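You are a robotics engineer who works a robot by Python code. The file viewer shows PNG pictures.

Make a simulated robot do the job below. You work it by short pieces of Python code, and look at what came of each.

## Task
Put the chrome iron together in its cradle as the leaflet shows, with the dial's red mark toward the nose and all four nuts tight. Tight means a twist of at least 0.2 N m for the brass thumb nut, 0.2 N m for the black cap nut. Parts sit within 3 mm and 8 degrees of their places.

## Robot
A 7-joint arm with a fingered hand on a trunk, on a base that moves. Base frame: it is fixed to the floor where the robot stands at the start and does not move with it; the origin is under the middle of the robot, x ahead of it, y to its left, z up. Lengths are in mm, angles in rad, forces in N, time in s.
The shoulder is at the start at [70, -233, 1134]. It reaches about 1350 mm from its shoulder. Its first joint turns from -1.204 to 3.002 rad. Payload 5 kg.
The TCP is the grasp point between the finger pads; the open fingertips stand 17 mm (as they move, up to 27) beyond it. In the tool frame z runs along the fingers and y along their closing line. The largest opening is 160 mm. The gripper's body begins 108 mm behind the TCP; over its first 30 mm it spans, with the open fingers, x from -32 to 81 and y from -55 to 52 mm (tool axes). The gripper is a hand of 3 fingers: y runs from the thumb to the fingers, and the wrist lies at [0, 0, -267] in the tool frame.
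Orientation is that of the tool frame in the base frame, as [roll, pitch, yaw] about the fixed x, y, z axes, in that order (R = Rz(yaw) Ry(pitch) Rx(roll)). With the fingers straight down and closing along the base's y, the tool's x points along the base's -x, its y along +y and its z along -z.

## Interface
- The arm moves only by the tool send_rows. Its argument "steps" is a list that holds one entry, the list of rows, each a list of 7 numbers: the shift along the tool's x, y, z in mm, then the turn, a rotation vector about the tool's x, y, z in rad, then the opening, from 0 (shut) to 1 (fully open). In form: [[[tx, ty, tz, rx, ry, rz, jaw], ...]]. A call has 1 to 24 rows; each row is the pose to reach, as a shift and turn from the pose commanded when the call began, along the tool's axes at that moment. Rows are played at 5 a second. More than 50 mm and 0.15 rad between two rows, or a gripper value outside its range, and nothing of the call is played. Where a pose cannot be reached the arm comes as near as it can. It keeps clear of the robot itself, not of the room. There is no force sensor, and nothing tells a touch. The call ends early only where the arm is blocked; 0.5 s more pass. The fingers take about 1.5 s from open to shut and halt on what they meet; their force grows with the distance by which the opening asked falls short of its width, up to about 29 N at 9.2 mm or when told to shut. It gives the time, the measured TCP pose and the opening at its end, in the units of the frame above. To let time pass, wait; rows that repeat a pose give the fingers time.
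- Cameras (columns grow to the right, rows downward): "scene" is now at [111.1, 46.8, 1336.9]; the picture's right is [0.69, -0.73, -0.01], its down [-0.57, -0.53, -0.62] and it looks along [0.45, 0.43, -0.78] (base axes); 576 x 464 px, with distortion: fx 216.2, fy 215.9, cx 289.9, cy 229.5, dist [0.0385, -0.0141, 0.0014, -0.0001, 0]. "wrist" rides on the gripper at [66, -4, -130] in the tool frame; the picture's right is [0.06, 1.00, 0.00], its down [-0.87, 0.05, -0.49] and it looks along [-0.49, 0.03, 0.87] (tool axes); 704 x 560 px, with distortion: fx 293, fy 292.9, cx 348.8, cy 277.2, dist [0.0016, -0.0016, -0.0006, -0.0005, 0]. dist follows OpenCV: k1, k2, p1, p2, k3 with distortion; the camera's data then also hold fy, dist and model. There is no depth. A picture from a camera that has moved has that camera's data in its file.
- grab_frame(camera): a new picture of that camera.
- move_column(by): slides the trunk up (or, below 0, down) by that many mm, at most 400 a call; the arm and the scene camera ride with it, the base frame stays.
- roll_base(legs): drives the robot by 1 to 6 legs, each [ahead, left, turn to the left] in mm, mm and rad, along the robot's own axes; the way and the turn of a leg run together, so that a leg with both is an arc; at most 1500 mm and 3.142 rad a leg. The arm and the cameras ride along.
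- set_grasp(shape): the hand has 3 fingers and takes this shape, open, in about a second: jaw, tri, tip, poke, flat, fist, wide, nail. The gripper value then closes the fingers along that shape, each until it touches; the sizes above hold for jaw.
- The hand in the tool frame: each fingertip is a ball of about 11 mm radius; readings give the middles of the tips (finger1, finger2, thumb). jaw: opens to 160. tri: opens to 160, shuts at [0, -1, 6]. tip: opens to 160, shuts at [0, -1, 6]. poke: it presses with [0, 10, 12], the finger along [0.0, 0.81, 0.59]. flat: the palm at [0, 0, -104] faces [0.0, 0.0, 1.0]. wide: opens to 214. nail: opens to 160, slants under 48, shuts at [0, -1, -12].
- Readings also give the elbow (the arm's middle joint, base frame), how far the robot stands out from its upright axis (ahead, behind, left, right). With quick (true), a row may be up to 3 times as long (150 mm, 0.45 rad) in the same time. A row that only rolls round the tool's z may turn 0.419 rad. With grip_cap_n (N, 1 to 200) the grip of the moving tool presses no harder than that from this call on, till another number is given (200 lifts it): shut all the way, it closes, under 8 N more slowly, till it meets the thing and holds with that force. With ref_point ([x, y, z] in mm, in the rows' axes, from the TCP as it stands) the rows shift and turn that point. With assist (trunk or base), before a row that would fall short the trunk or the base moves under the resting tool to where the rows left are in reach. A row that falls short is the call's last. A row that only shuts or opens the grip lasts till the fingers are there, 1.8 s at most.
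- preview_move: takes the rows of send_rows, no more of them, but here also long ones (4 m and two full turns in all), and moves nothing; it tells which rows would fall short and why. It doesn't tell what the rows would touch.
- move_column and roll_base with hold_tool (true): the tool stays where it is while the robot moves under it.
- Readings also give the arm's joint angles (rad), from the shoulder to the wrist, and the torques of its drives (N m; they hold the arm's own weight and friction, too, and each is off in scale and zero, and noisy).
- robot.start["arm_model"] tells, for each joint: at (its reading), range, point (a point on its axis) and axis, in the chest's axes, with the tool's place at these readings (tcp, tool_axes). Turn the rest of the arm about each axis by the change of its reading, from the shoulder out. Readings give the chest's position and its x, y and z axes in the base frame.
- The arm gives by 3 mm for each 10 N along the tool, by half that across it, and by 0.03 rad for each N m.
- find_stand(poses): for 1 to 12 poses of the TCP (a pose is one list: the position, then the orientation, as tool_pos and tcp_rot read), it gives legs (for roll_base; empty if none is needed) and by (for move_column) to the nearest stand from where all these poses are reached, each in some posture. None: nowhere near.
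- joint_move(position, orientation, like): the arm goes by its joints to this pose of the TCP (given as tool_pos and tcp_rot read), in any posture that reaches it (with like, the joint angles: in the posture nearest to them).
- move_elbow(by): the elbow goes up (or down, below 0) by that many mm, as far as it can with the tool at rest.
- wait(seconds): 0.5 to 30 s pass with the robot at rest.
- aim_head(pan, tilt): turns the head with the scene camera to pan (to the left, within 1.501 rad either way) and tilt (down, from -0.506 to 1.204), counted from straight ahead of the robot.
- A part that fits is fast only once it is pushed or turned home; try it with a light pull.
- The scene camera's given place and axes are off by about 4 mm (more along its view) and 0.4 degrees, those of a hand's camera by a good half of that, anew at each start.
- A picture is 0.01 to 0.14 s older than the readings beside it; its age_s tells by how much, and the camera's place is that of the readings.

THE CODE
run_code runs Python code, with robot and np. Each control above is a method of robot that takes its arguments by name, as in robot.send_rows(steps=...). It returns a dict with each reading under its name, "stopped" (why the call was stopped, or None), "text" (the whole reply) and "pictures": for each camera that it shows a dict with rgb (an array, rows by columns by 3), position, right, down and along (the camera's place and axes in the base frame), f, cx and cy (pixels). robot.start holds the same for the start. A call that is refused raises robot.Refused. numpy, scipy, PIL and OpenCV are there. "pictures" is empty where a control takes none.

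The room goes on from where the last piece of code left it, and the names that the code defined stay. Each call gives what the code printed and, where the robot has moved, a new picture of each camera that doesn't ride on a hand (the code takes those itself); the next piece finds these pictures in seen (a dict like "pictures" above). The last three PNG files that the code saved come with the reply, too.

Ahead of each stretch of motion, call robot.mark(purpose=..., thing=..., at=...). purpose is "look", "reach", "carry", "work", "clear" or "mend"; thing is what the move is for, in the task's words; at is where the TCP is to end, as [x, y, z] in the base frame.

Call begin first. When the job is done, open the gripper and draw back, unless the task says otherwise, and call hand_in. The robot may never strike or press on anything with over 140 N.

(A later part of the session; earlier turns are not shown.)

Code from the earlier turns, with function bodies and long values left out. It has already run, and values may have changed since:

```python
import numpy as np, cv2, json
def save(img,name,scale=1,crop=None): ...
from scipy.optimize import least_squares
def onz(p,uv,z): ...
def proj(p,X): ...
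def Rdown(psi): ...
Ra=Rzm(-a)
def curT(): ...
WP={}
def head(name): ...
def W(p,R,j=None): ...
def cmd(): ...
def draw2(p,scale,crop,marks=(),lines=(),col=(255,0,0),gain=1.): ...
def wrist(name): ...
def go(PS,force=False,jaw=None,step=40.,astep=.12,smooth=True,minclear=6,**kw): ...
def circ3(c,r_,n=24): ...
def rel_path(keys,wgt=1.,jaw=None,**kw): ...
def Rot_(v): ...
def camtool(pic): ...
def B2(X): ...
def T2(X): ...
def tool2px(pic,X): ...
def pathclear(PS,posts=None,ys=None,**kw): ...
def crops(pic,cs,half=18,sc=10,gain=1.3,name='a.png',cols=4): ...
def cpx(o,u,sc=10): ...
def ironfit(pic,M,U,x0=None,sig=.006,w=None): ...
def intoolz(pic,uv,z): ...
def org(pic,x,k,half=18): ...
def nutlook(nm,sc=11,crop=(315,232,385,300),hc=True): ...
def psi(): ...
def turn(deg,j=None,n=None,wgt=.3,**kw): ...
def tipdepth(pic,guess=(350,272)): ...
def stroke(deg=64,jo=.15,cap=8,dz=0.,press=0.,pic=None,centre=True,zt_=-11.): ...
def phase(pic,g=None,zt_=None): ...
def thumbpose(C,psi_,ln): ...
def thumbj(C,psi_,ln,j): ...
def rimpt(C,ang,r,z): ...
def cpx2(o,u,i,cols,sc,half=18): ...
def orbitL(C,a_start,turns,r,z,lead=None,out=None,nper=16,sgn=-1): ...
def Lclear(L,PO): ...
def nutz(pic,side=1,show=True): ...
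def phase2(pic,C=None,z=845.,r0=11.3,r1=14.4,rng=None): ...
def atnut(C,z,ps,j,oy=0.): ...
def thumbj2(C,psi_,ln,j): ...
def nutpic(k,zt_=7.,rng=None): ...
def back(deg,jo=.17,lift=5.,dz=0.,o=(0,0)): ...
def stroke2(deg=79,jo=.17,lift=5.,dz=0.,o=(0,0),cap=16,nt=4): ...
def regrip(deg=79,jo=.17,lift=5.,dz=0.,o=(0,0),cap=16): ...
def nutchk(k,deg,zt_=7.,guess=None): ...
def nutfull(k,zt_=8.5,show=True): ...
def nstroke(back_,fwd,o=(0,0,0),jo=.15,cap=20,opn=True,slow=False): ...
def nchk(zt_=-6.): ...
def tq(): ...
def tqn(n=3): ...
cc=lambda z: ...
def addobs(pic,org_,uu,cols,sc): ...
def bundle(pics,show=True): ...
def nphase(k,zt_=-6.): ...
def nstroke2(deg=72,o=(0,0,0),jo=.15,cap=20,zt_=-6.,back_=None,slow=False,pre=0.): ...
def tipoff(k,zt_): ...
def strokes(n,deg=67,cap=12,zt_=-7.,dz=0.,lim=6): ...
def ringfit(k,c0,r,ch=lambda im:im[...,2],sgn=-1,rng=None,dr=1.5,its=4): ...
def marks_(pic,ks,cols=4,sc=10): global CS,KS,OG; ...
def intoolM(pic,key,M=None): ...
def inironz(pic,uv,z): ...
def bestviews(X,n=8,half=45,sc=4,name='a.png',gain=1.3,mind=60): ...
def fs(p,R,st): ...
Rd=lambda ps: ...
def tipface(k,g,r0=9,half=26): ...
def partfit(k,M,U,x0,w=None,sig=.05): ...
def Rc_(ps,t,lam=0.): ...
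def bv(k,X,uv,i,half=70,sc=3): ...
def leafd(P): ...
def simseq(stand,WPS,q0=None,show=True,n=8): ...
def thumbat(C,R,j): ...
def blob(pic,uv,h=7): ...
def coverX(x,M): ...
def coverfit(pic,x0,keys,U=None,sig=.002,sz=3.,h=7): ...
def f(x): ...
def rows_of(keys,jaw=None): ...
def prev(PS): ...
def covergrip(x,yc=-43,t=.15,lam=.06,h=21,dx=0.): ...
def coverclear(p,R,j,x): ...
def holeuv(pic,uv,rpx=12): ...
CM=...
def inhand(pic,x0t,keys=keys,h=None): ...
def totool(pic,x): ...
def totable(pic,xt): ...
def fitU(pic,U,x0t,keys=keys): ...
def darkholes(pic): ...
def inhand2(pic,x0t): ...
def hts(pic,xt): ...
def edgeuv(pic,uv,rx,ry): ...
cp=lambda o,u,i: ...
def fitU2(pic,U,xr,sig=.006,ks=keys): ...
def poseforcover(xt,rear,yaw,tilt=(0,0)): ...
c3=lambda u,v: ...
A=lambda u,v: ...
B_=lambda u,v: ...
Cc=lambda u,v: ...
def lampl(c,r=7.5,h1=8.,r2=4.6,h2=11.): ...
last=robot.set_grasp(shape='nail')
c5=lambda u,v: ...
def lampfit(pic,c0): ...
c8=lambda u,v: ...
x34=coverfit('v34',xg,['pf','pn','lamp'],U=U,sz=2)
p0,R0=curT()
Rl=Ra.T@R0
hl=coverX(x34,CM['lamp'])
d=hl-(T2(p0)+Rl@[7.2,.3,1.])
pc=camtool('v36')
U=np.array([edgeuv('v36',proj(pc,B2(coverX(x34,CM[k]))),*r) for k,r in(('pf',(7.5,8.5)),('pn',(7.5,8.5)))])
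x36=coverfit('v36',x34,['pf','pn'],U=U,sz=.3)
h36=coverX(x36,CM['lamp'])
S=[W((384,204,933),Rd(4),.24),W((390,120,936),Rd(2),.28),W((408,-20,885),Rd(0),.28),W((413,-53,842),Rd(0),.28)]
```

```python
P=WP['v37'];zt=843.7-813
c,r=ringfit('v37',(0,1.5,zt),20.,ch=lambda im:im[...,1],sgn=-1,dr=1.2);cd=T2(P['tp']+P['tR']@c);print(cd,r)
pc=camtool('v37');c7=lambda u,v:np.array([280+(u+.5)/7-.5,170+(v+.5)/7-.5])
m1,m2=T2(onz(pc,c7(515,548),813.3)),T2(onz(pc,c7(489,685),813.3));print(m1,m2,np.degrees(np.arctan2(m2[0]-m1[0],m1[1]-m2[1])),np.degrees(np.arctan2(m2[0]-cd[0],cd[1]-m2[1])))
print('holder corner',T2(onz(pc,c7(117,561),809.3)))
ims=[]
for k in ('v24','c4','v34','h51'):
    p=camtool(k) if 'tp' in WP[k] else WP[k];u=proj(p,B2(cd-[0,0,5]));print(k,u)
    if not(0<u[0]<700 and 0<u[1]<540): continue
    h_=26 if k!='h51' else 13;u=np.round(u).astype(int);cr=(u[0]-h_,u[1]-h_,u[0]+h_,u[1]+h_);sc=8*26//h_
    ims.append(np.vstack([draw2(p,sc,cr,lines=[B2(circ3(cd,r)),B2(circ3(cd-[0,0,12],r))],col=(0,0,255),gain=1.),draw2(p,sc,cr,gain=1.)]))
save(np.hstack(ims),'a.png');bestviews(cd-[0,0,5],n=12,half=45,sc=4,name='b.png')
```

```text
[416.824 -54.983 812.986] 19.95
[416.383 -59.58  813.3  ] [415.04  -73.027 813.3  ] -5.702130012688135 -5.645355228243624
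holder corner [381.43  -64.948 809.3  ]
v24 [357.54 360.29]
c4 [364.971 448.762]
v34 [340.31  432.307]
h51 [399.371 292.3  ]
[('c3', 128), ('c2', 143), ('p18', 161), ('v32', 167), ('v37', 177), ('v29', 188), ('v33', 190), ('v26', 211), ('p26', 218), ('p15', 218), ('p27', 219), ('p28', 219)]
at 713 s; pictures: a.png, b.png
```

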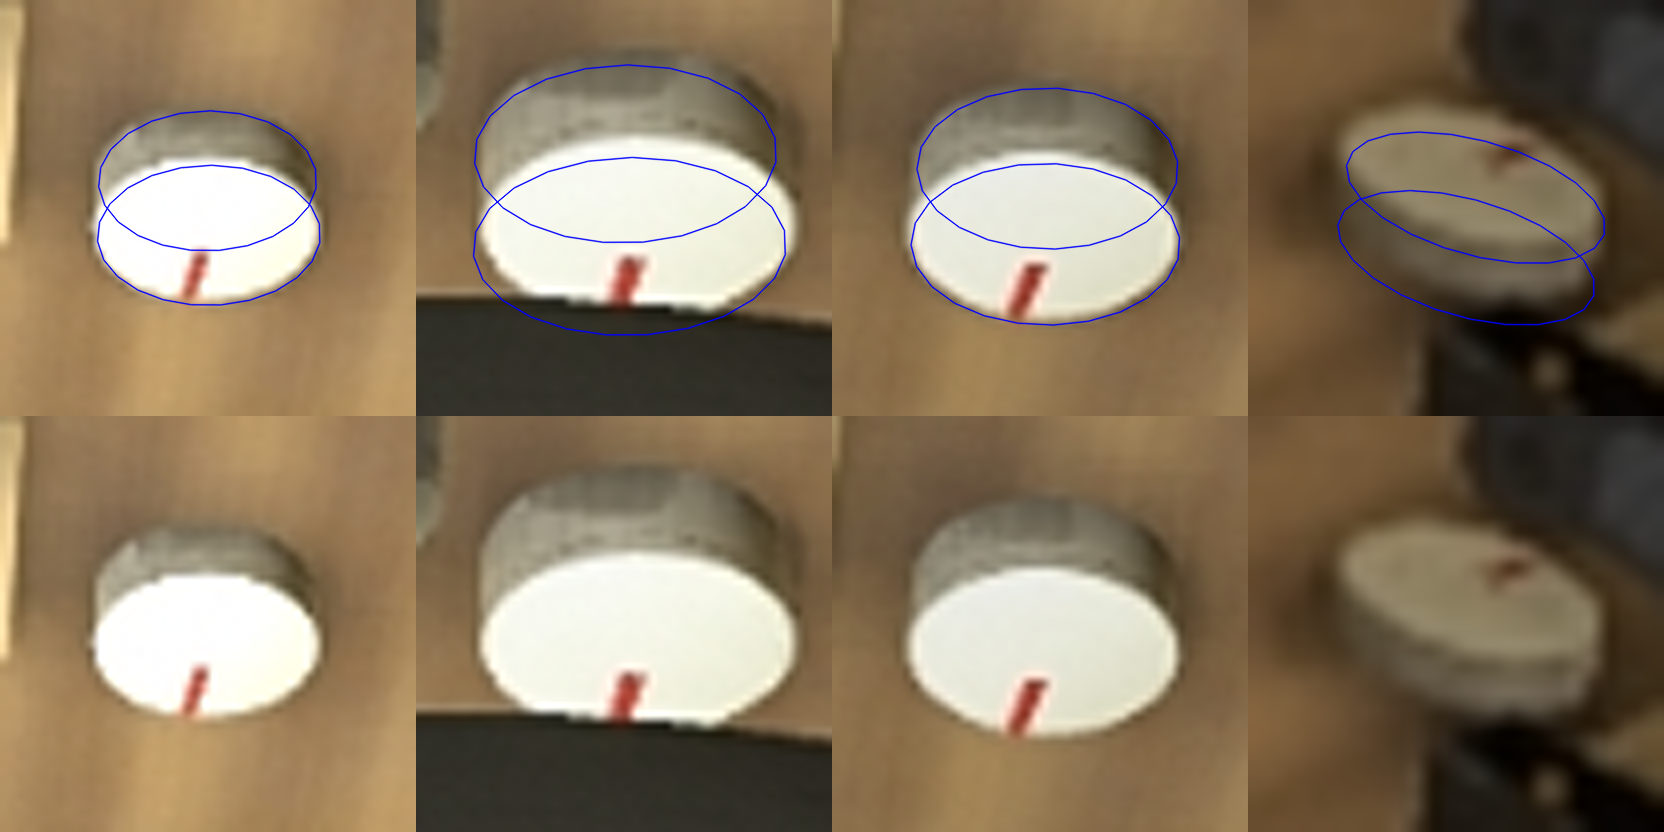

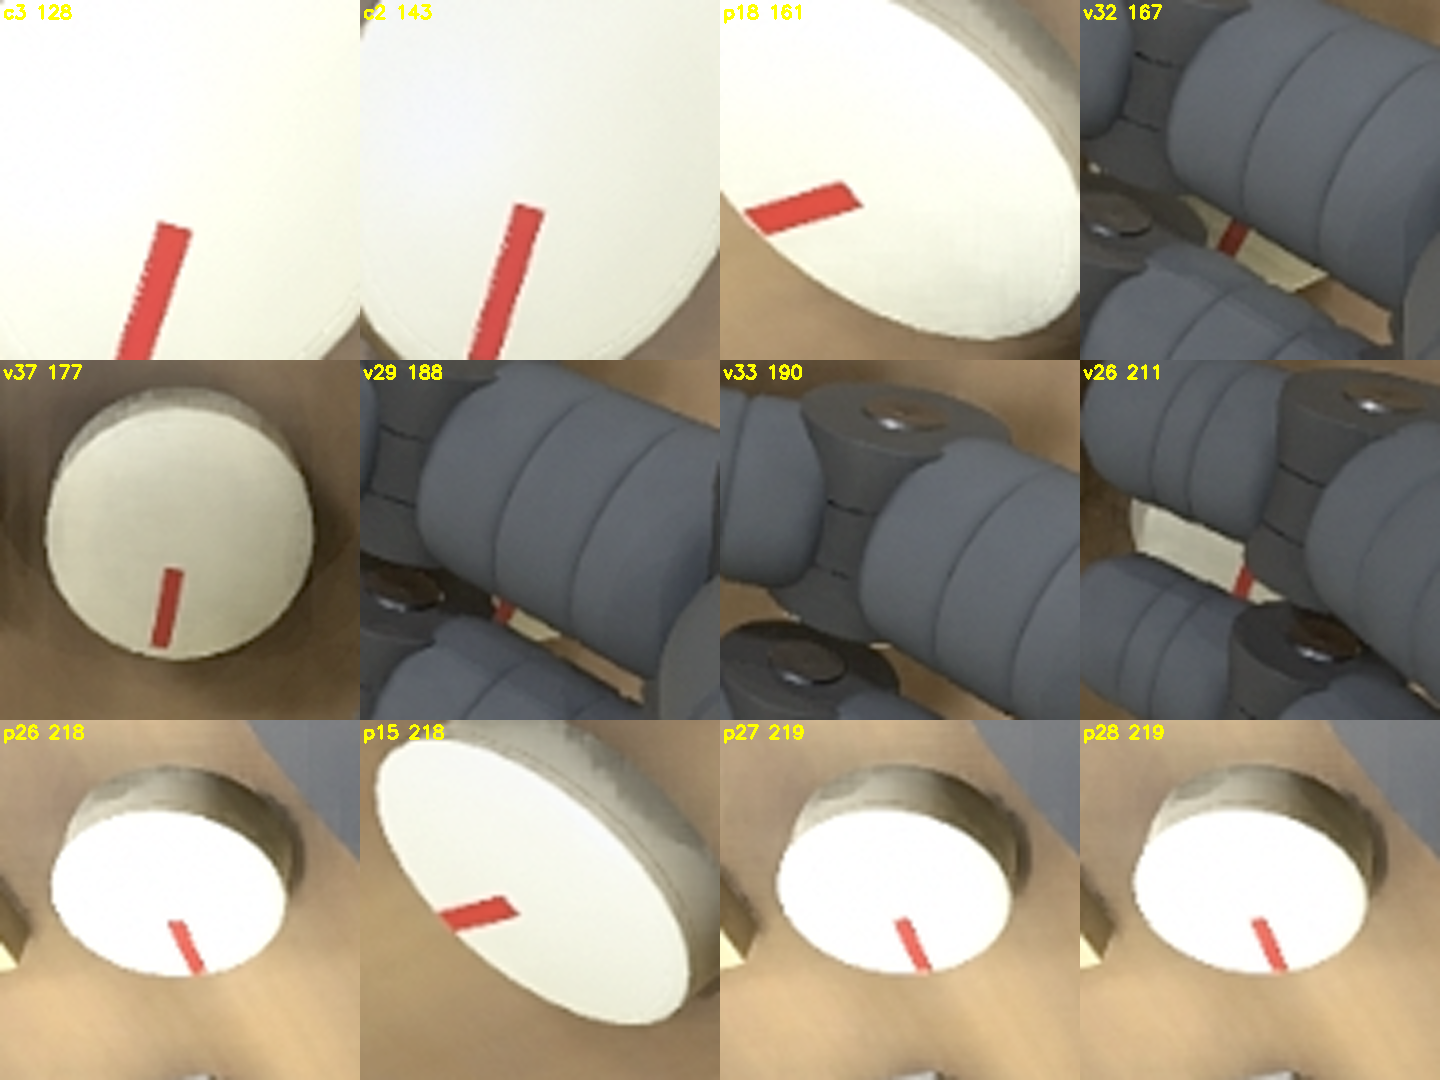

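```python
print(T2(cmd()[0]))
dz=807.7-T2(cmd()[0])[2]
rel_path([((1.5,-1,-8),None,None,.24),((3,-1.8,-20),None,None,.225),((3.3,-2,dz+5),None,None,.225),((3.3,-2,dz),None,None,.225)])
wrist('v38');print(last['fingertips'])
c,r=ringfit('v38',(0,.8,-4.3),20.,ch=lambda im:im[...,1],sgn=-1,dr=1.,rng=np.r_[np.arange(-35,10,3.),np.arange(60,120,3.),np.arange(165,235,3.),np.arange(290,325,3.)]);print(c,r)
save(draw2(camtool('v38'),7,(270,200,430,330),gain=1.),'a.png')
```

```text
[412.582 -52.359 842.789]
t 714.2 tcp [416.8 -52.5 808.6] z [-0.     0.003 -1.   ] y [ 1.  0. -0.] meas-cmd [0.8 1.7 0.8] [ 3.6 -1.6  1.9] open 35.0 
   q [2.368, 0.419, -2.175, 1.813, -1.176, 0.635, 2.019] tq [47.6, -2.15, 15.97, -9.33, 0.04, -0.06, -0.14] clear 73 
[[15.0, 28.6, -11.9], [-15.2, 27.5, -11.1], [0.3, -30.1, -13.9]]
[-1.176  0.526 -4.3  ] 19.93
at 714 s; pictures: scene, a.png
```

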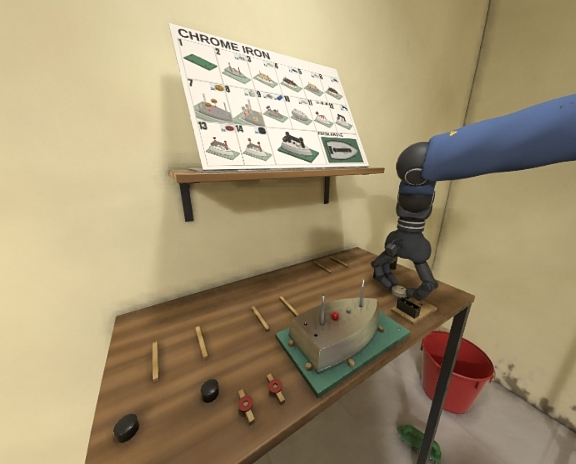

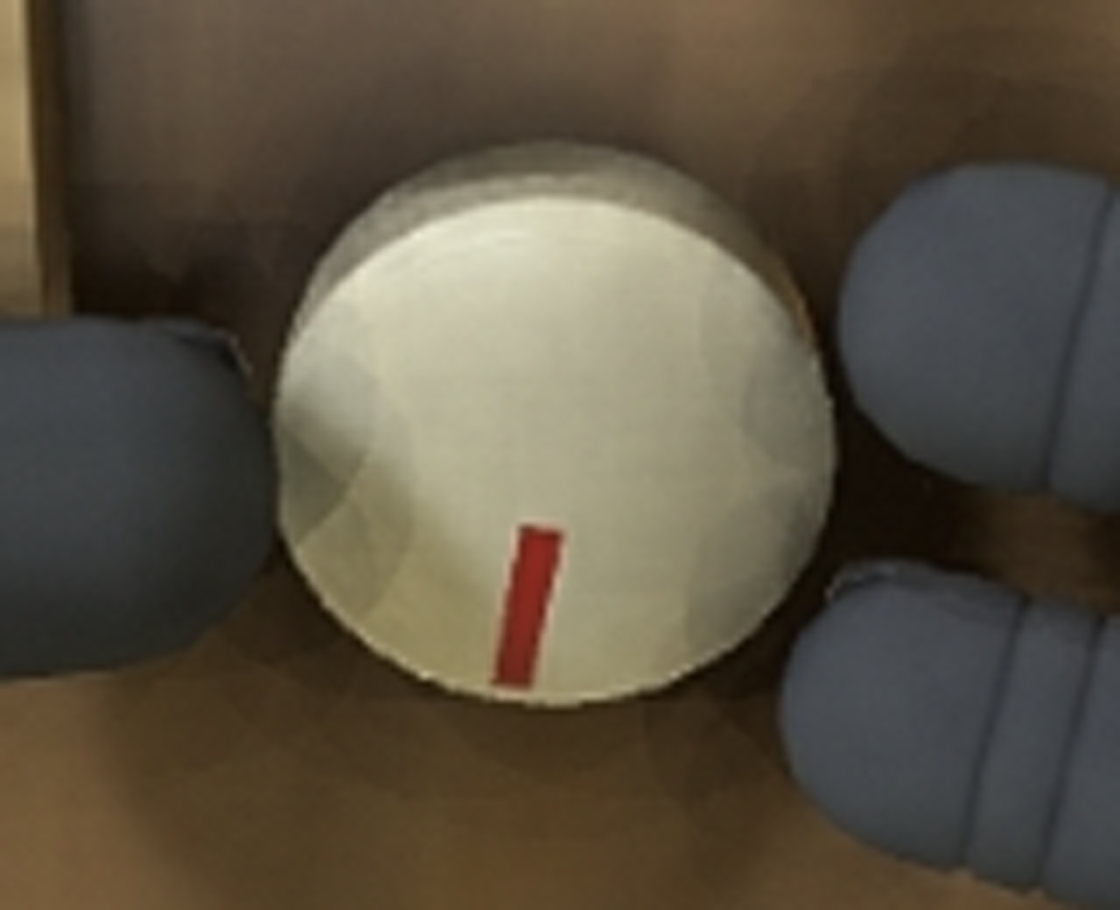

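```python
k=((0,-1,-.4),None,None,.14)
rel_path([((0,-1,-.4),),k,k,k,k,k],grip_cap_n=6);print(last['fingertips']);wrist('v39')
robot.mark(purpose='carry',thing='dial',at=B2([381,184,866]).tolist())
rel_path([((0,0,2),),((0,0,9),),((0,0,18),)]);wrist('v40');print(last['fingertips'])
RNG=np.r_[np.arange(-35,20,3.),np.arange(80,100,3.),np.arange(165,235,3.),np.arange(305,325,3.)]
for k in('v39','v40'): print(ringfit(k,(0,1.8,-4.5),20.,ch=lambda im:im[...,1],sgn=-1,dr=1.,rng=RNG))
save(np.hstack([draw2(camtool(k),6,(290,205,410,320),gain=1.) for k in('v39','v40')]),'a.png')
```

```text
t 715.9 tcp [415.2 -54.5 806.6] z [-0.     0.003 -1.   ] y [ 1.  0. -0.] meas-cmd [-0.7  0.7 -0.7] [ 3.3 -1.6  1.8] open 27.9 
   q [2.368, 0.421, -2.176, 1.812, -1.176, 0.635, 2.018] tq [46.9, -2.09, 16.03, -9.2, -0.03, 0.0, -0.13] clear 76 
[[15.2, 23.7, -11.9], [-15.3, 23.9, -12.4], [-0.5, -26.6, -12.9]]
t 716.9 tcp [415.1 -55.8 826.4] z [ 0.001  0.001 -1.   ] y [1.    0.    0.001] meas-cmd [-0.7 -0.5  1. ] [ 1.3 -2.4  1.9] open 27.9 
   q [2.393, 0.414, -2.183, 1.796, -1.183, 0.665, 2.002] tq [45.36, -2.98, 16.13, -10.29, -0.05, -0.05, -0.05] clear 72 
[[15.2, 23.7, -11.9], [-15.3, 23.9, -12.4], [-0.5, -26.6, -12.9]]
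(array([-0.102,  1.288, -4.5  ]), np.float64(20.01))
(array([-0.154,  1.299, -4.5  ]), np.float64(19.96))
at 717 s; pictures: scene, a.png
```

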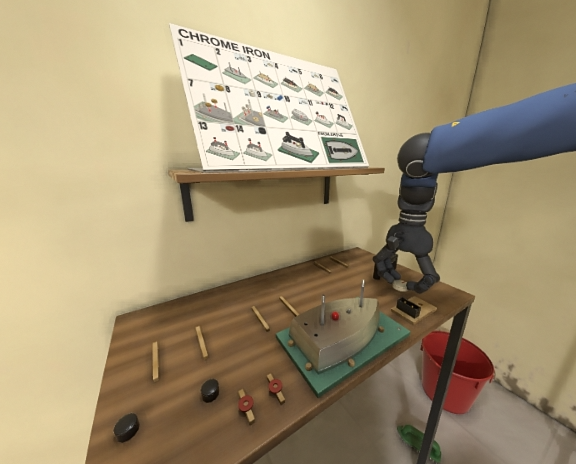

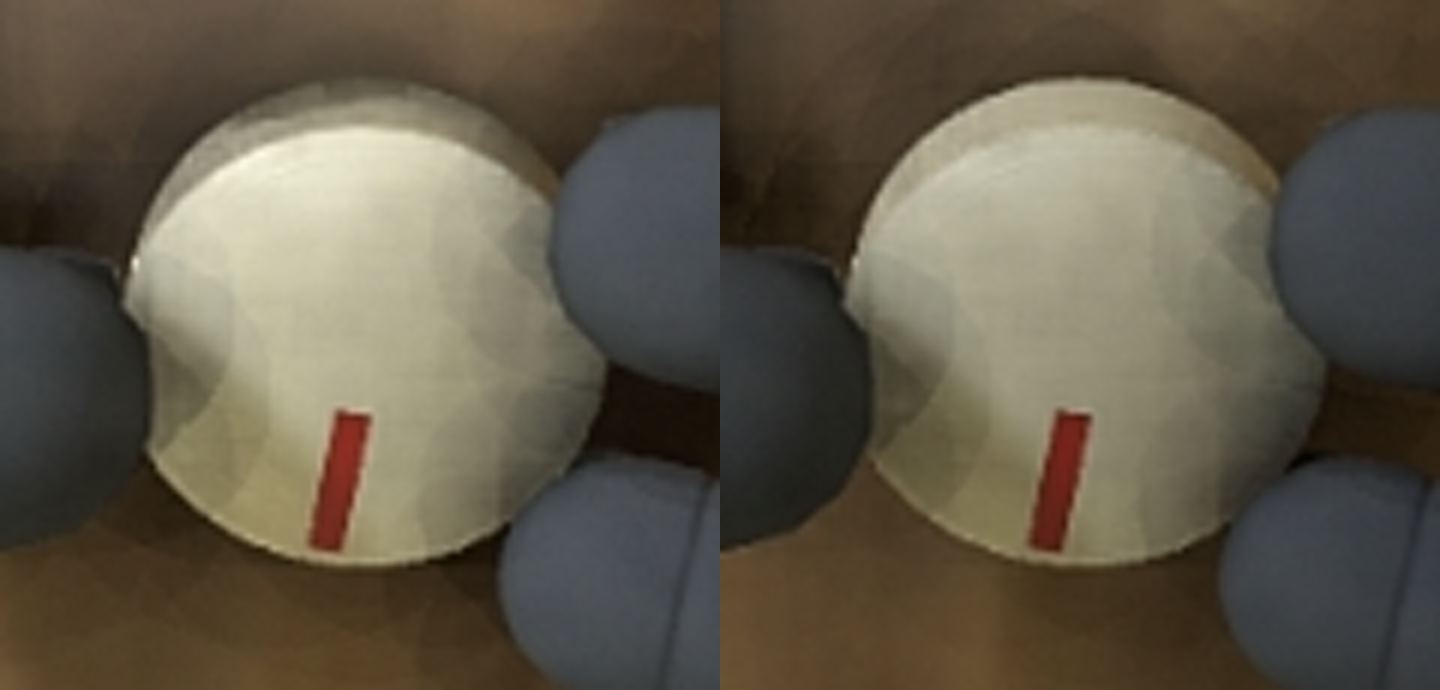

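```python
c6=lambda u,v:np.array([290+(u-720+.5)/6-.5,205+(v+.5)/6-.5])
a1,a2=intoolz('v40',c6(1074,412),-4.8),intoolz('v40',c6(1046,550),-4.8);print(a1,a2);mk=np.arctan2(a2[1]-1.3,-(a2[0]+.1));mk2=np.arctan2(a2[1]-a1[1],a1[0]-a2[0]);print(np.degrees([mk,mk2]))
pc=camtool('v36');Rx=Rot_(x36[3:])
for z in(3,4.5,6): print(z,((T2(onz(pc,(338.2,281.1),x36[2]+z))-x36[:3])@Rx).round(2))
print('hole',((T2(onz(pc,(339.7,276.),x36[2]))-x36[:3])@Rx).round(2))
Rdl=Rdown(-.012-(mk+mk2)/2);do=np.array([-.1,1.3,6.5]);sp=coverX(x34,[-.6,-69.8,0]);pd=sp-Rdl@do;print(pd)
S=[W((410,-30,870),Rd(1)),W((395,70,930),Rd(3)),W((385,150,940),Rdl),W(pd+[0,0,62],Rdl),W(pd+[0,0,26],Rdl)]
L=pathclear(S,ys=(24,24,27),step=34);print([T2(p_).round(0).tolist() for p_,R_,j_ in L])
```

```text
[-4.668  0.925 -4.8  ] [-18.456  -0.598  -4.8  ]
[-5.905 -6.303]
3 [ -0.71 -70.58   2.98]
4.5 [ -0.81 -69.7    4.48]
6 [ -0.9  -68.83   5.98]
hole [ -0.17 -68.44  -0.02]
[380.92  184.096 866.435]
{'front': (21.2, 18, 10), 'hpost1': (19.8, 25, 0)}
rows 11 err 0.0 clear min 70 end 102 q end [ 2.5   0.36 -1.87  2.09 -1.15  0.77  2.39] | every row is in reach
[[414.0, -49.0, 842.0], [410.0, -32.0, 868.0], [406.0, -9.0, 889.0], [402.0, 18.0, 909.0], [398.0, 48.0, 923.0], [394.0, 78.0, 932.0], [390.0, 110.0, 937.0], [386.0, 142.0, 940.0], [382.0, 178.0, 934.0], [381.0, 184.0, 912.0], [381.0, 184.0, 892.0]]
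at 717 s; pictures: scene
```

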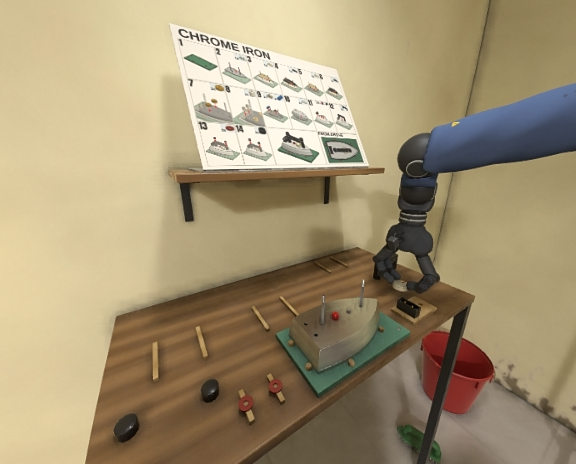

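```python
go(S,step=34);wrist('v41');print(last['fingertips'])
pc=camtool('v41')
U=np.array([edgeuv('v41',proj(pc,B2(coverX(x34,CM[k]))),*r) for k,r in(('pf',(8,9.5)),('pn',(8,9.5)))])
x41=coverfit('v41',x34,['pf','pn'],U=U,sz=1);print(ringfit('v41',(0,1.3,-4.5),20.,ch=lambda im:im[...,1],sgn=-1,dr=1.,rng=RNG))
save(draw2(pc,3.6,(250,0,470,400),marks=[B2(coverX(x41,m)) for m in CM.values()],lines=lampl(coverX(x41,CM['lamp'])),col=(0,255,255),gain=1.1),'a.png')
```

```text
rows 11 err 0.0 clear min 70 end 102 q end [ 2.5   0.36 -1.87  2.09 -1.15  0.77  2.39] | every row is in reach
t 719.6 tcp [380.9 185.6 891.7] z [-0.005 -0.002 -1.   ] y [ 0.996  0.089 -0.006] meas-cmd [-0.7  0.9  0.3] [-1.2  2.9 -3.5] open 27.6 
   q [2.503, 0.354, -1.868, 2.093, -1.157, 0.771, 2.398] tq [36.56, 1.84, 13.51, -11.29, 0.07, 0.01, -0.2] clear 101 
[[15.2, 23.7, -11.9], [-15.3, 23.9, -12.4], [-0.5, -26.6, -12.9]]
v41 [383.251 254.684 860.138  -0.      0.     -0.011] res [[-0.0, -0.0], [0.0, 0.0]]
(array([-0.388,  1.795, -4.5  ]), np.float64(20.18))
at 720 s; pictures: scene, a.png
```

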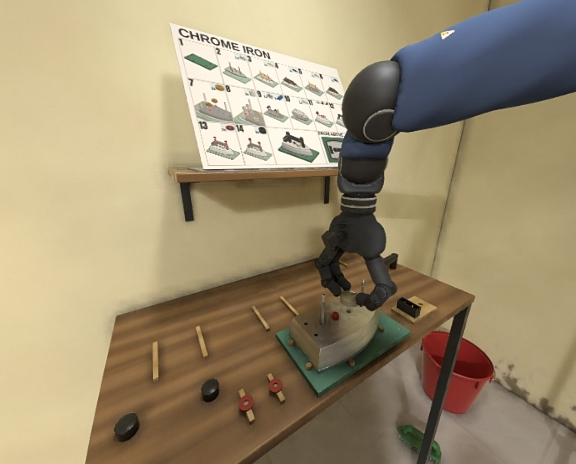

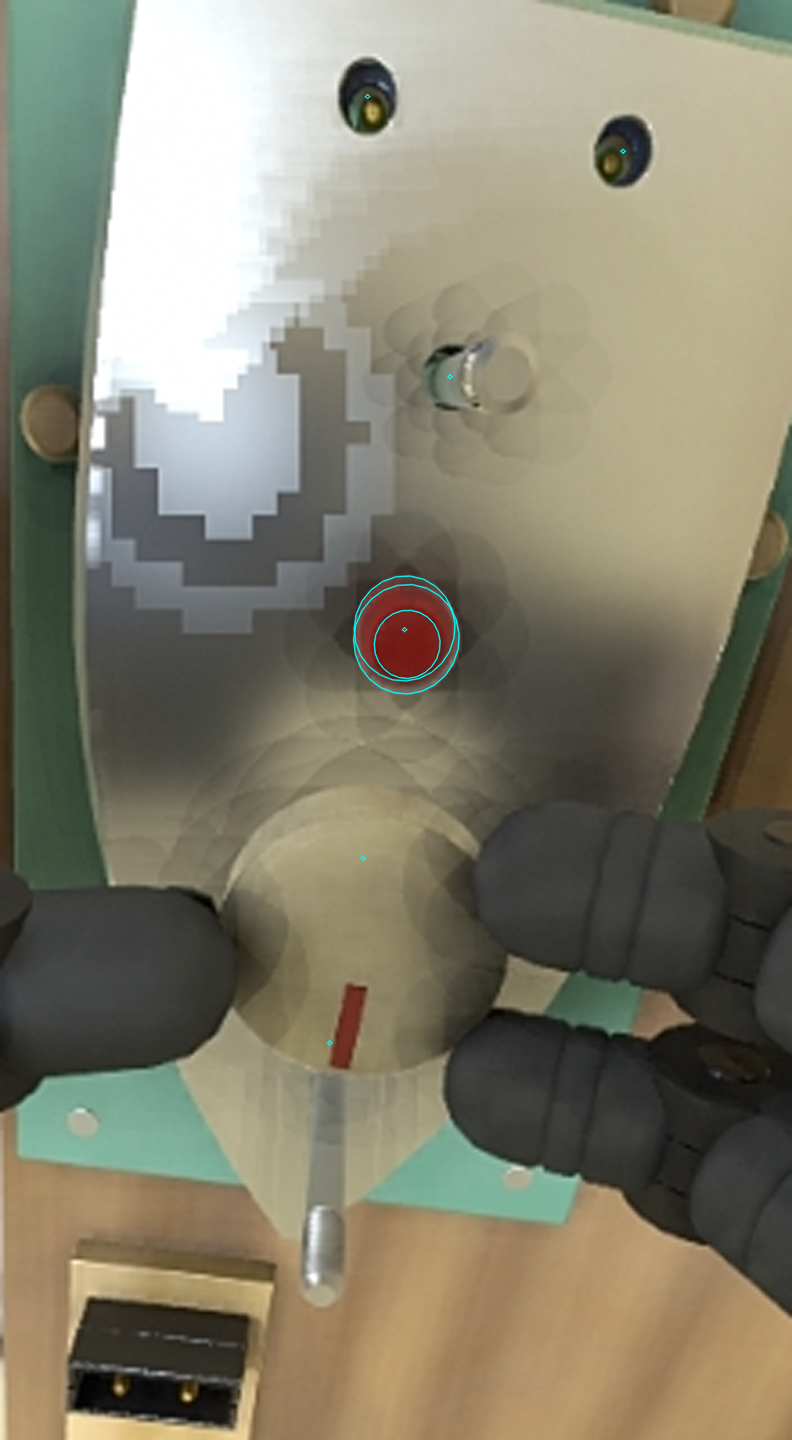

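```python
p0,R0=curT();sp=coverX(x41,[-.7,-69.8,0]);d=sp-(T2(p0)+Ra.T@R0@do);print(d)
ref=T2(p0)+Ra.T@R0@do;rot=(0.001,-.004,.003)
rel_path([((d[0],d[1],-8),rot,ref),((d[0],d[1],-16),rot,ref),((d[0],d[1],-20),rot,ref),((d[0],d[1],-23),rot,ref),((d[0],d[1],-25.3),rot,ref)])
wrist('v42');head('h52');print(last['fingertips'])
save(np.hstack([draw2(camtool(k),6,(290,175,410,320),gain=1.2) for k in('v41','v42')]),'a.png')
```

```text
[ -0.385  -0.657 -25.05 ]
t 721.0 tcp [381.5 183.7 867. ] z [-0.001  0.005 -1.   ] y [ 0.995  0.097 -0.001] meas-cmd [ 0.3 -0.3  0.8] [4.9 2.4 1.5] open 27.6 
   q [2.463, 0.363, -1.869, 2.117, -1.141, 0.724, 2.412] tq [37.65, 2.62, 14.39, -10.0, -0.04, -0.07, 0.04] clear 101 
[[15.2, 23.7, -11.9], [-15.3, 23.9, -12.4], [-0.5, -26.6, -12.9]]
at 721 s; pictures: scene, a.png
```

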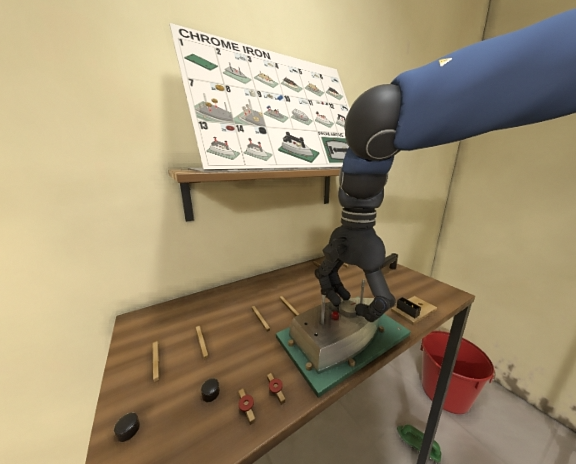

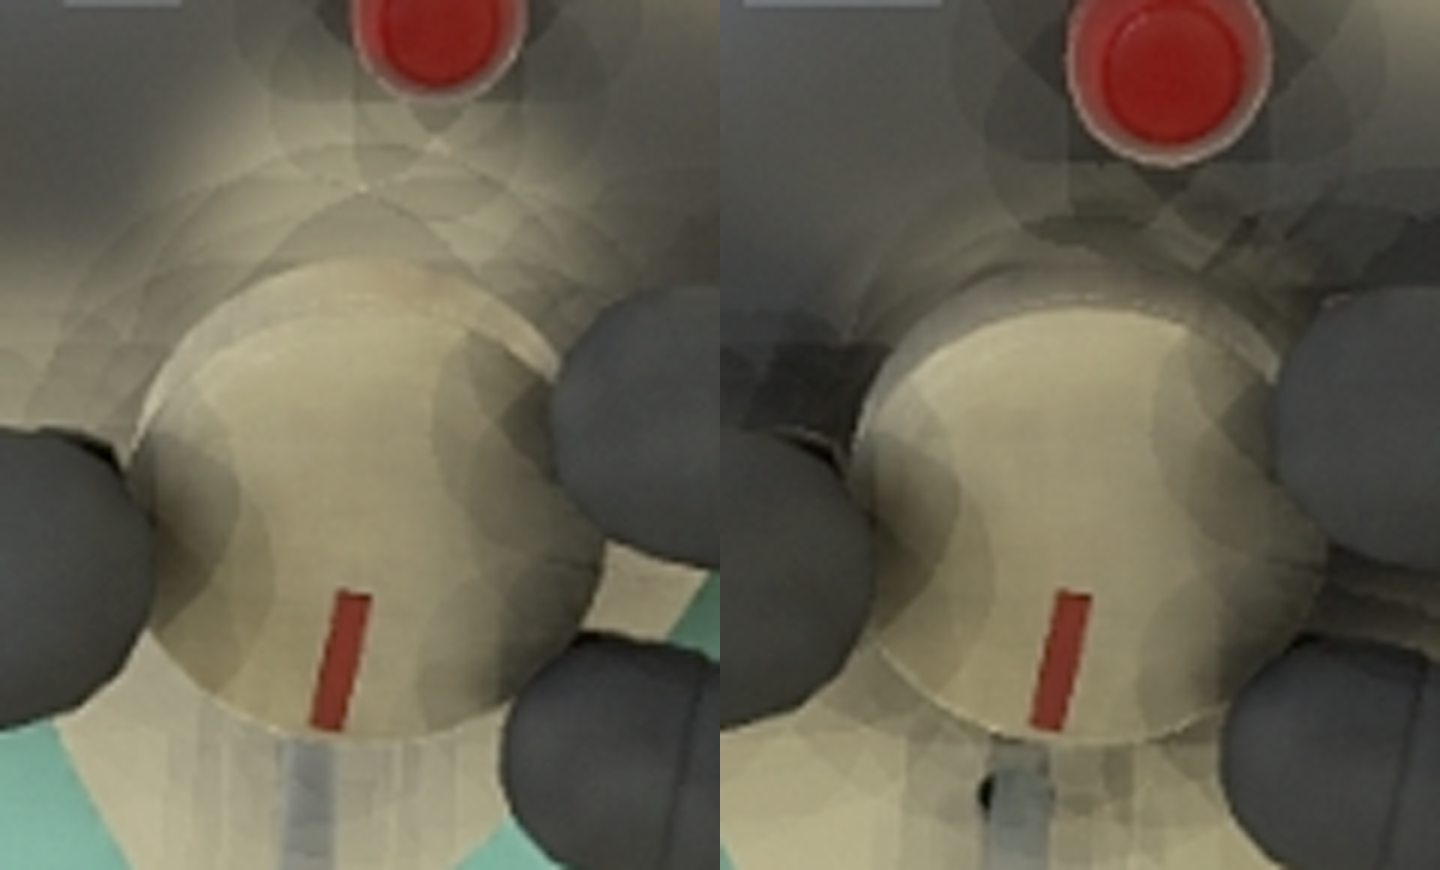

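```python
robot.mark(purpose='work',thing='dial',at=(curT()[0]-[0,0,3]).tolist())
rel_path([((0,0,-1.5),),((0,0,-3.2),)],wgt=.2)
wrist('v43');print(last['fingertips'])
pc=camtool('v43');xs={}
for k in('v42','v43'):
    p=camtool(k);U=np.array([edgeuv(k,proj(p,B2(coverX(x41,CM[q]))),*r) for q,r in(('pf',(10,12)),('pn',(10,12)))]);xs[k]=coverfit(k,x41,['pf','pn'],U=U,sz=3)
    c,r=ringfit(k,(0,1.3,-4.5),20.,ch=lambda im:im[...,1],sgn=-1,dr=1.,rng=np.r_[np.arange(-35,20,3.),np.arange(80,100,3.),np.arange(165,235,3.)]);print(c,r,((T2(WP[k]['tp']+WP[k]['tR']@c)-xs[k][:3])@Rot_(xs[k][3:])).round(2))
save(np.hstack([draw2(camtool(k),6,(290,175,410,320),gain=1.2) for k in('v42','v43')]),'a.png')
```

```text
t 721.7 tcp [381.7 183.7 864.7] z [ 0.001  0.005 -1.   ] y [0.995 0.097 0.002] meas-cmd [ 0.5 -0.2  1.7] [5.1 0.3 1.5] open 28.1 
   q [2.47, 0.36, -1.881, 2.122, -1.124, 0.723, 2.421] tq [33.71, -0.46, 11.72, -8.53, -0.06, -0.15, -0.04] clear 101 
[[15.2, 23.7, -11.9], [-15.3, 23.9, -12.4], [0.6, -27.7, -14.5]]
v42 [383.218 254.214 860.336  -0.      0.     -0.012] res [[-0.0, -0.0], [0.0, 0.0]]
[-0.16   1.372 -4.5  ] 19.99 [  0.55 -70.54  11.16]
v43 [383.201 253.831 860.489  -0.      0.     -0.029] res [[-0.0, -0.0], [0.0, 0.0]]
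[-0.244  1.452 -4.5  ] 20.04 [  2.02 -70.18   8.71]
at 722 s; pictures: scene, a.png
```

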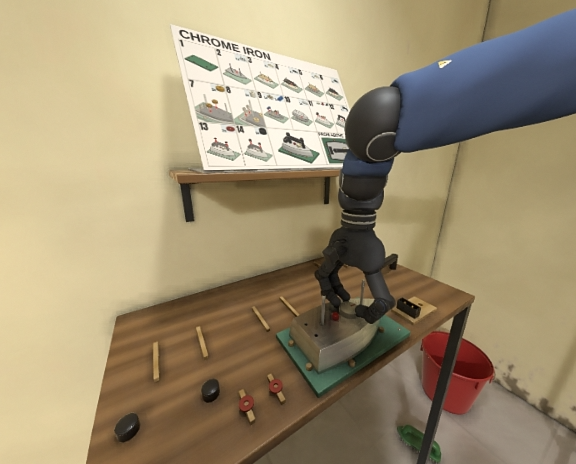

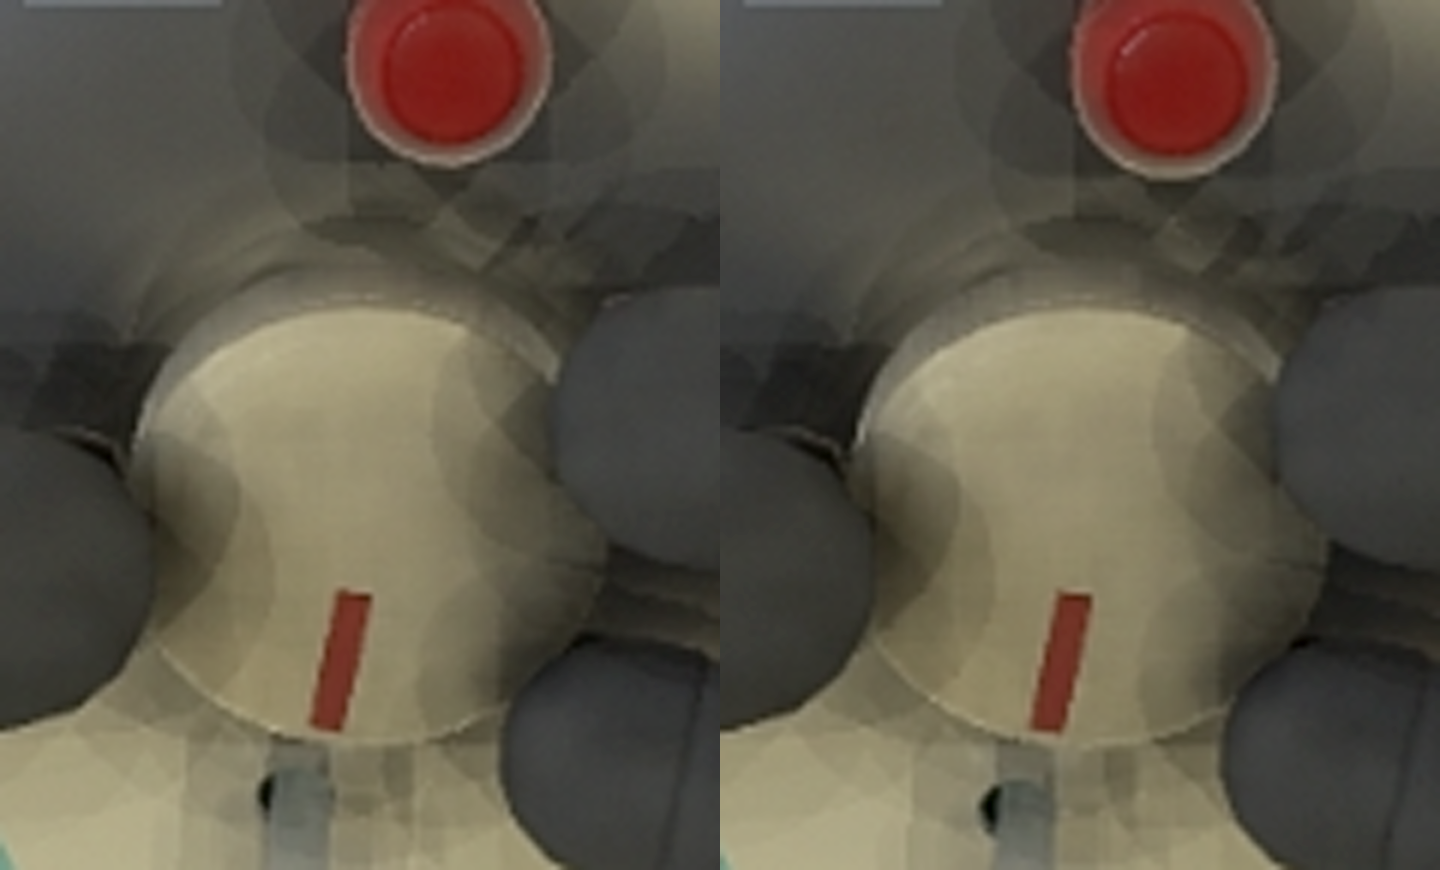

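```python
robot.mark(purpose='clear',thing='dial',at=B2([383,184,900]).tolist())
rel_path([((0,0,1.5),),((0,0,1.8),None,None,.23),((0,0,2.5),None,None,.28),((0,0,8),None,None,.28),((0,0,22),None,None,.28),((0,-1,40),None,None,.28)],grip_cap_n=200)
wrist('v44');p=camtool('v44')
U=np.array([edgeuv('v44',proj(p,B2(coverX(x41,CM[q]))),*r) for q,r in(('pf',(7.5,9)),('pn',(7.5,9)))]);x44=coverfit('v44',x41,['pf','pn'],U=U,sz=1)
dl=coverX(x44,[-.3,-69.7,0])
save(draw2(p,5,(270,130,440,340),marks=[B2(coverX(x44,m)) for m in CM.values()],lines=lampl(coverX(x44,CM['lamp']))+[B2(circ3(dl,20)),B2(circ3(dl+[0,0,11],20)),B2(coverX(x44,[[0,-69.7,11.2],[0,-92,11.2]]))],col=(0,255,255),gain=1.1),'a.png')
```

```text
t 724.5 tcp [381.3 182.9 903.8] z [ 0.002  0.007 -1.   ] y [0.995 0.098 0.003] meas-cmd [ 0.1 -0.   0.7] [ 6.9 -0.5  2.4] open 42.2 
   q [2.508, 0.365, -1.864, 2.08, -1.166, 0.789, 2.374] tq [35.57, 1.05, 14.37, -11.0, -0.23, -0.01, -0.05] clear 102 
v44 [383.412 254.278 860.357  -0.      0.     -0.012] res [[-0.1, -0.0], [0.1, 0.0]]
at 724 s; pictures: scene, a.png
```

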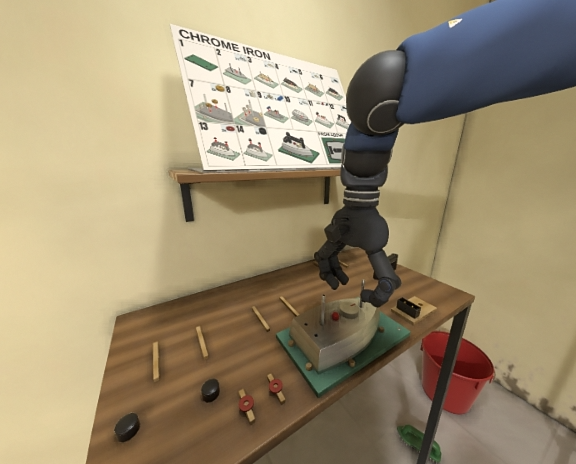

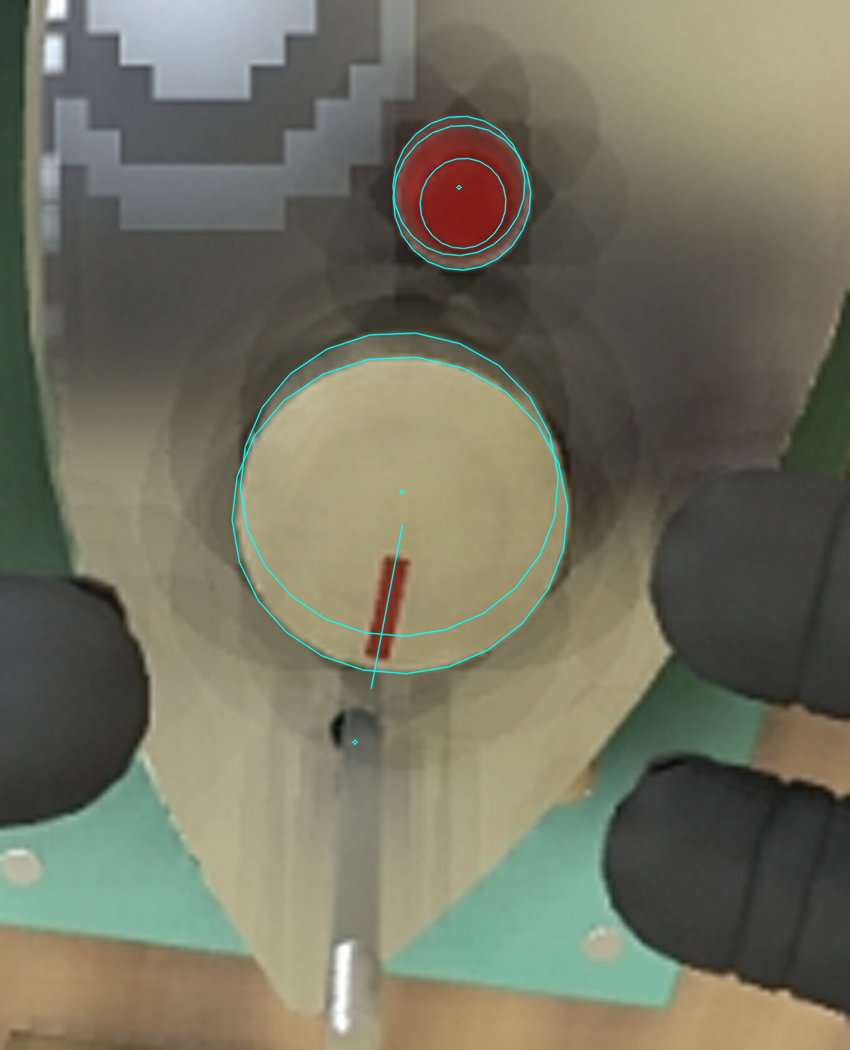

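```python
robot.mark(purpose='reach',thing='plug housing',at=B2([352,13,811]).tolist())
S=[W((380,176,932),Rd(4),.29),W((370,100,932),Rd(2),.3),W((355,25,890),Rd(0),.32),W((352.5,13.2,852),Rd(0),.32)]
pathclear(S,ys=(36,36,37),step=40)
go(S);wrist('v45');print(last['fingertips'])
save(draw2(camtool('v45'),7,(260,180,440,300),gain=1.5),'a.png')
```

```text
{'front': (25.9, 18, 1)}
rows 7 err 0.0 clear min 98 end 124 q end [ 2.46  0.5  -2.09  2.   -1.22  0.67  2.14] | every row is in reach
rows 7 err 0.0 clear min 98 end 124 q end [ 2.46  0.5  -2.09  2.   -1.22  0.67  2.14] | every row is in reach
t 726.3 tcp [352.   14.1 851.8] z [ 0.001 -0.008 -1.   ] y [ 1.    -0.003  0.001] meas-cmd [-0.4  0.8  0.4] [-1.  -1.  -0.3] open 49.9 
   q [2.471, 0.497, -2.098, 2.007, -1.208, 0.67, 2.147] tq [41.15, -4.68, 15.33, -9.8, -0.03, -0.18, 0.05] clear 124 
[[14.9, 35.5, -9.8], [-15.1, 36.4, -9.9], [0.6, -37.2, -10.8]]
at 726 s; pictures: scene, a.png
```

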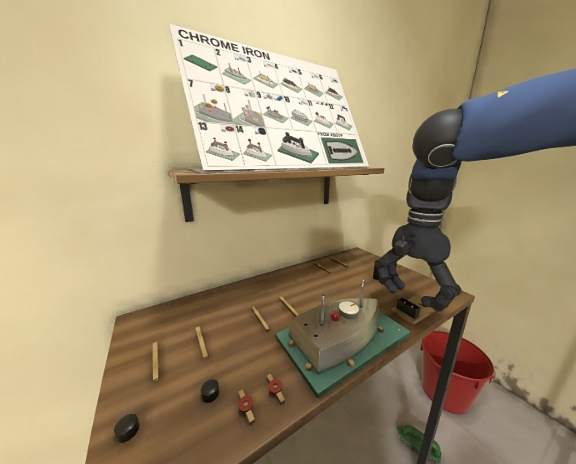

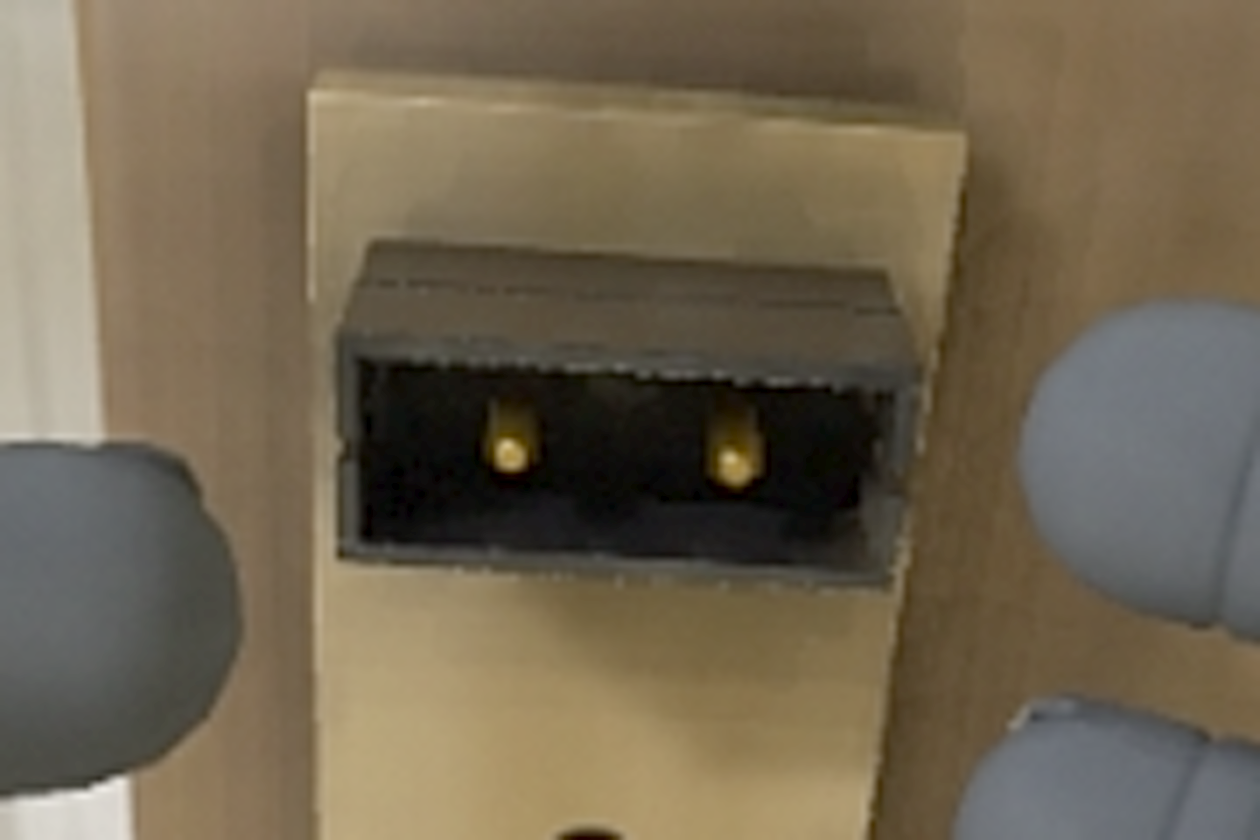

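```python
HM=np.array([[-22.65,9.9,22.7],[22.65,9.9,22.7],[-22.65,-9.9,22.7],[22.65,-9.9,22.7],[-22.65,9.9,0],[22.65,9.9,0],[-9,0,21.8],[9,0,21.8]])
def fitT(pic,M,U,x0,sig=.01,sz=2.,w=None):
    p=camtool(pic);M=np.array(M,float);U=np.array(U,float);w=np.ones(len(M)) if w is None else np.array(w)
    f=lambda x:proj(p,B2(coverX(x,M)))-U
    o=least_squares(lambda x:np.r_[(f(x)*w[:,None]).ravel()/.3,(x[3:5]-x0[3:5])/sig,(x[2]-x0[2])/sz],np.array(x0,float));print(pic,o.x.round(3),'res',f(o.x).round(1).tolist());return o.x
cr=lambda o,sc,L:np.array(o)+(np.array(L,float)+.5)/sc-.5
xh=fitT('v45',HM,cr((260,180),7,[(335,326),(918,358),(339,560),(890,588),(369,240),(889,269),(510,455),(736,468)]),np.array([353.3,13,809.3,0,0,0]),sig=.003)
p0=T2(curT()[0]);dyaw=xh[5]-np.radians(psi()) if abs(psi())<10 else None;print(psi(),dyaw)
d=np.r_[xh[0]-1.0-p0[0],xh[1]-p0[1],812.6-T2(cmd()[0])[2]];print(d)
```

```text
v45 [352.597  13.696 810.354  -0.003  -0.001   0.007] res [[0.1, 0.6], [0.3, 0.6], [0.0, 0.0], [-0.1, 0.0], [-0.1, -0.3], [-0.1, -0.3], [0.0, -0.3], [-0.3, -0.4]]
-0.15994607395746702 0.009471756013214472
[ -0.417  -0.38  -38.768]
at 726 s; pictures: none, as the robot has not moved
```

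```python
rz=(0,0,dyaw);e=(d[0],d[1],d[2])
rel_path([((d[0],d[1],-7),rz),((d[0],d[1],-20),rz),((d[0],d[1],-32),rz),(e,rz),(e,rz,None,.2),(e,rz,None,.2),(e,rz,None,.2),(e,rz,None,.2),(e,rz,None,.2)],grip_cap_n=6)
print(last['fingertips']);wrist('v46')
robot.mark(purpose='carry',thing='plug housing',at=B2([382.5,281,862]).tolist())
rel_path([((0,0,2),),((0,0,9),),((0,0,19),),((0,0,28),)]);wrist('v47');head('h53');print(last['fingertips'])
save(np.hstack([draw2(camtool(k),5,(275,195,425,315),gain=1.6) for k in('v46','v47')]),'a.png');save(draw2(WP['h53'],14,(372,270,442,322),gain=1.8),'b.png')
```

```text
t 728.7 tcp [352.2  12.5 812.1] z [-0.001 -0.009 -1.   ] y [ 1.     0.005 -0.001] meas-cmd [ 0.2 -0.4 -0.5] [-2.   0.1 -1.7] open 40.4 
   q [2.426, 0.504, -2.108, 2.039, -1.176, 0.607, 2.169] tq [41.92, -5.69, 15.99, -9.7, -0.02, -0.06, -0.08] clear 84 
[[14.2, 32.3, -11.2], [-14.7, 31.2, -12.0], [0.0, -31.1, -13.5]]
t 730.0 tcp [351.5  13.2 840. ] z [ 0.001 -0.009 -1.   ] y [1.    0.005 0.001] meas-cmd [-0.5  0.3 -0.5] [-1.9 -1.  -1.6] open 40.4 
   q [2.454, 0.503, -2.093, 2.016, -1.206, 0.649, 2.145] tq [41.66, -5.46, 14.38, -9.9, -0.27, -0.08, -0.14] clear 112 
[[14.2, 32.3, -11.2], [-14.7, 31.2, -12.0], [0.0, -31.1, -13.5]]
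at 730 s; pictures: scene, a.png, b.png
```

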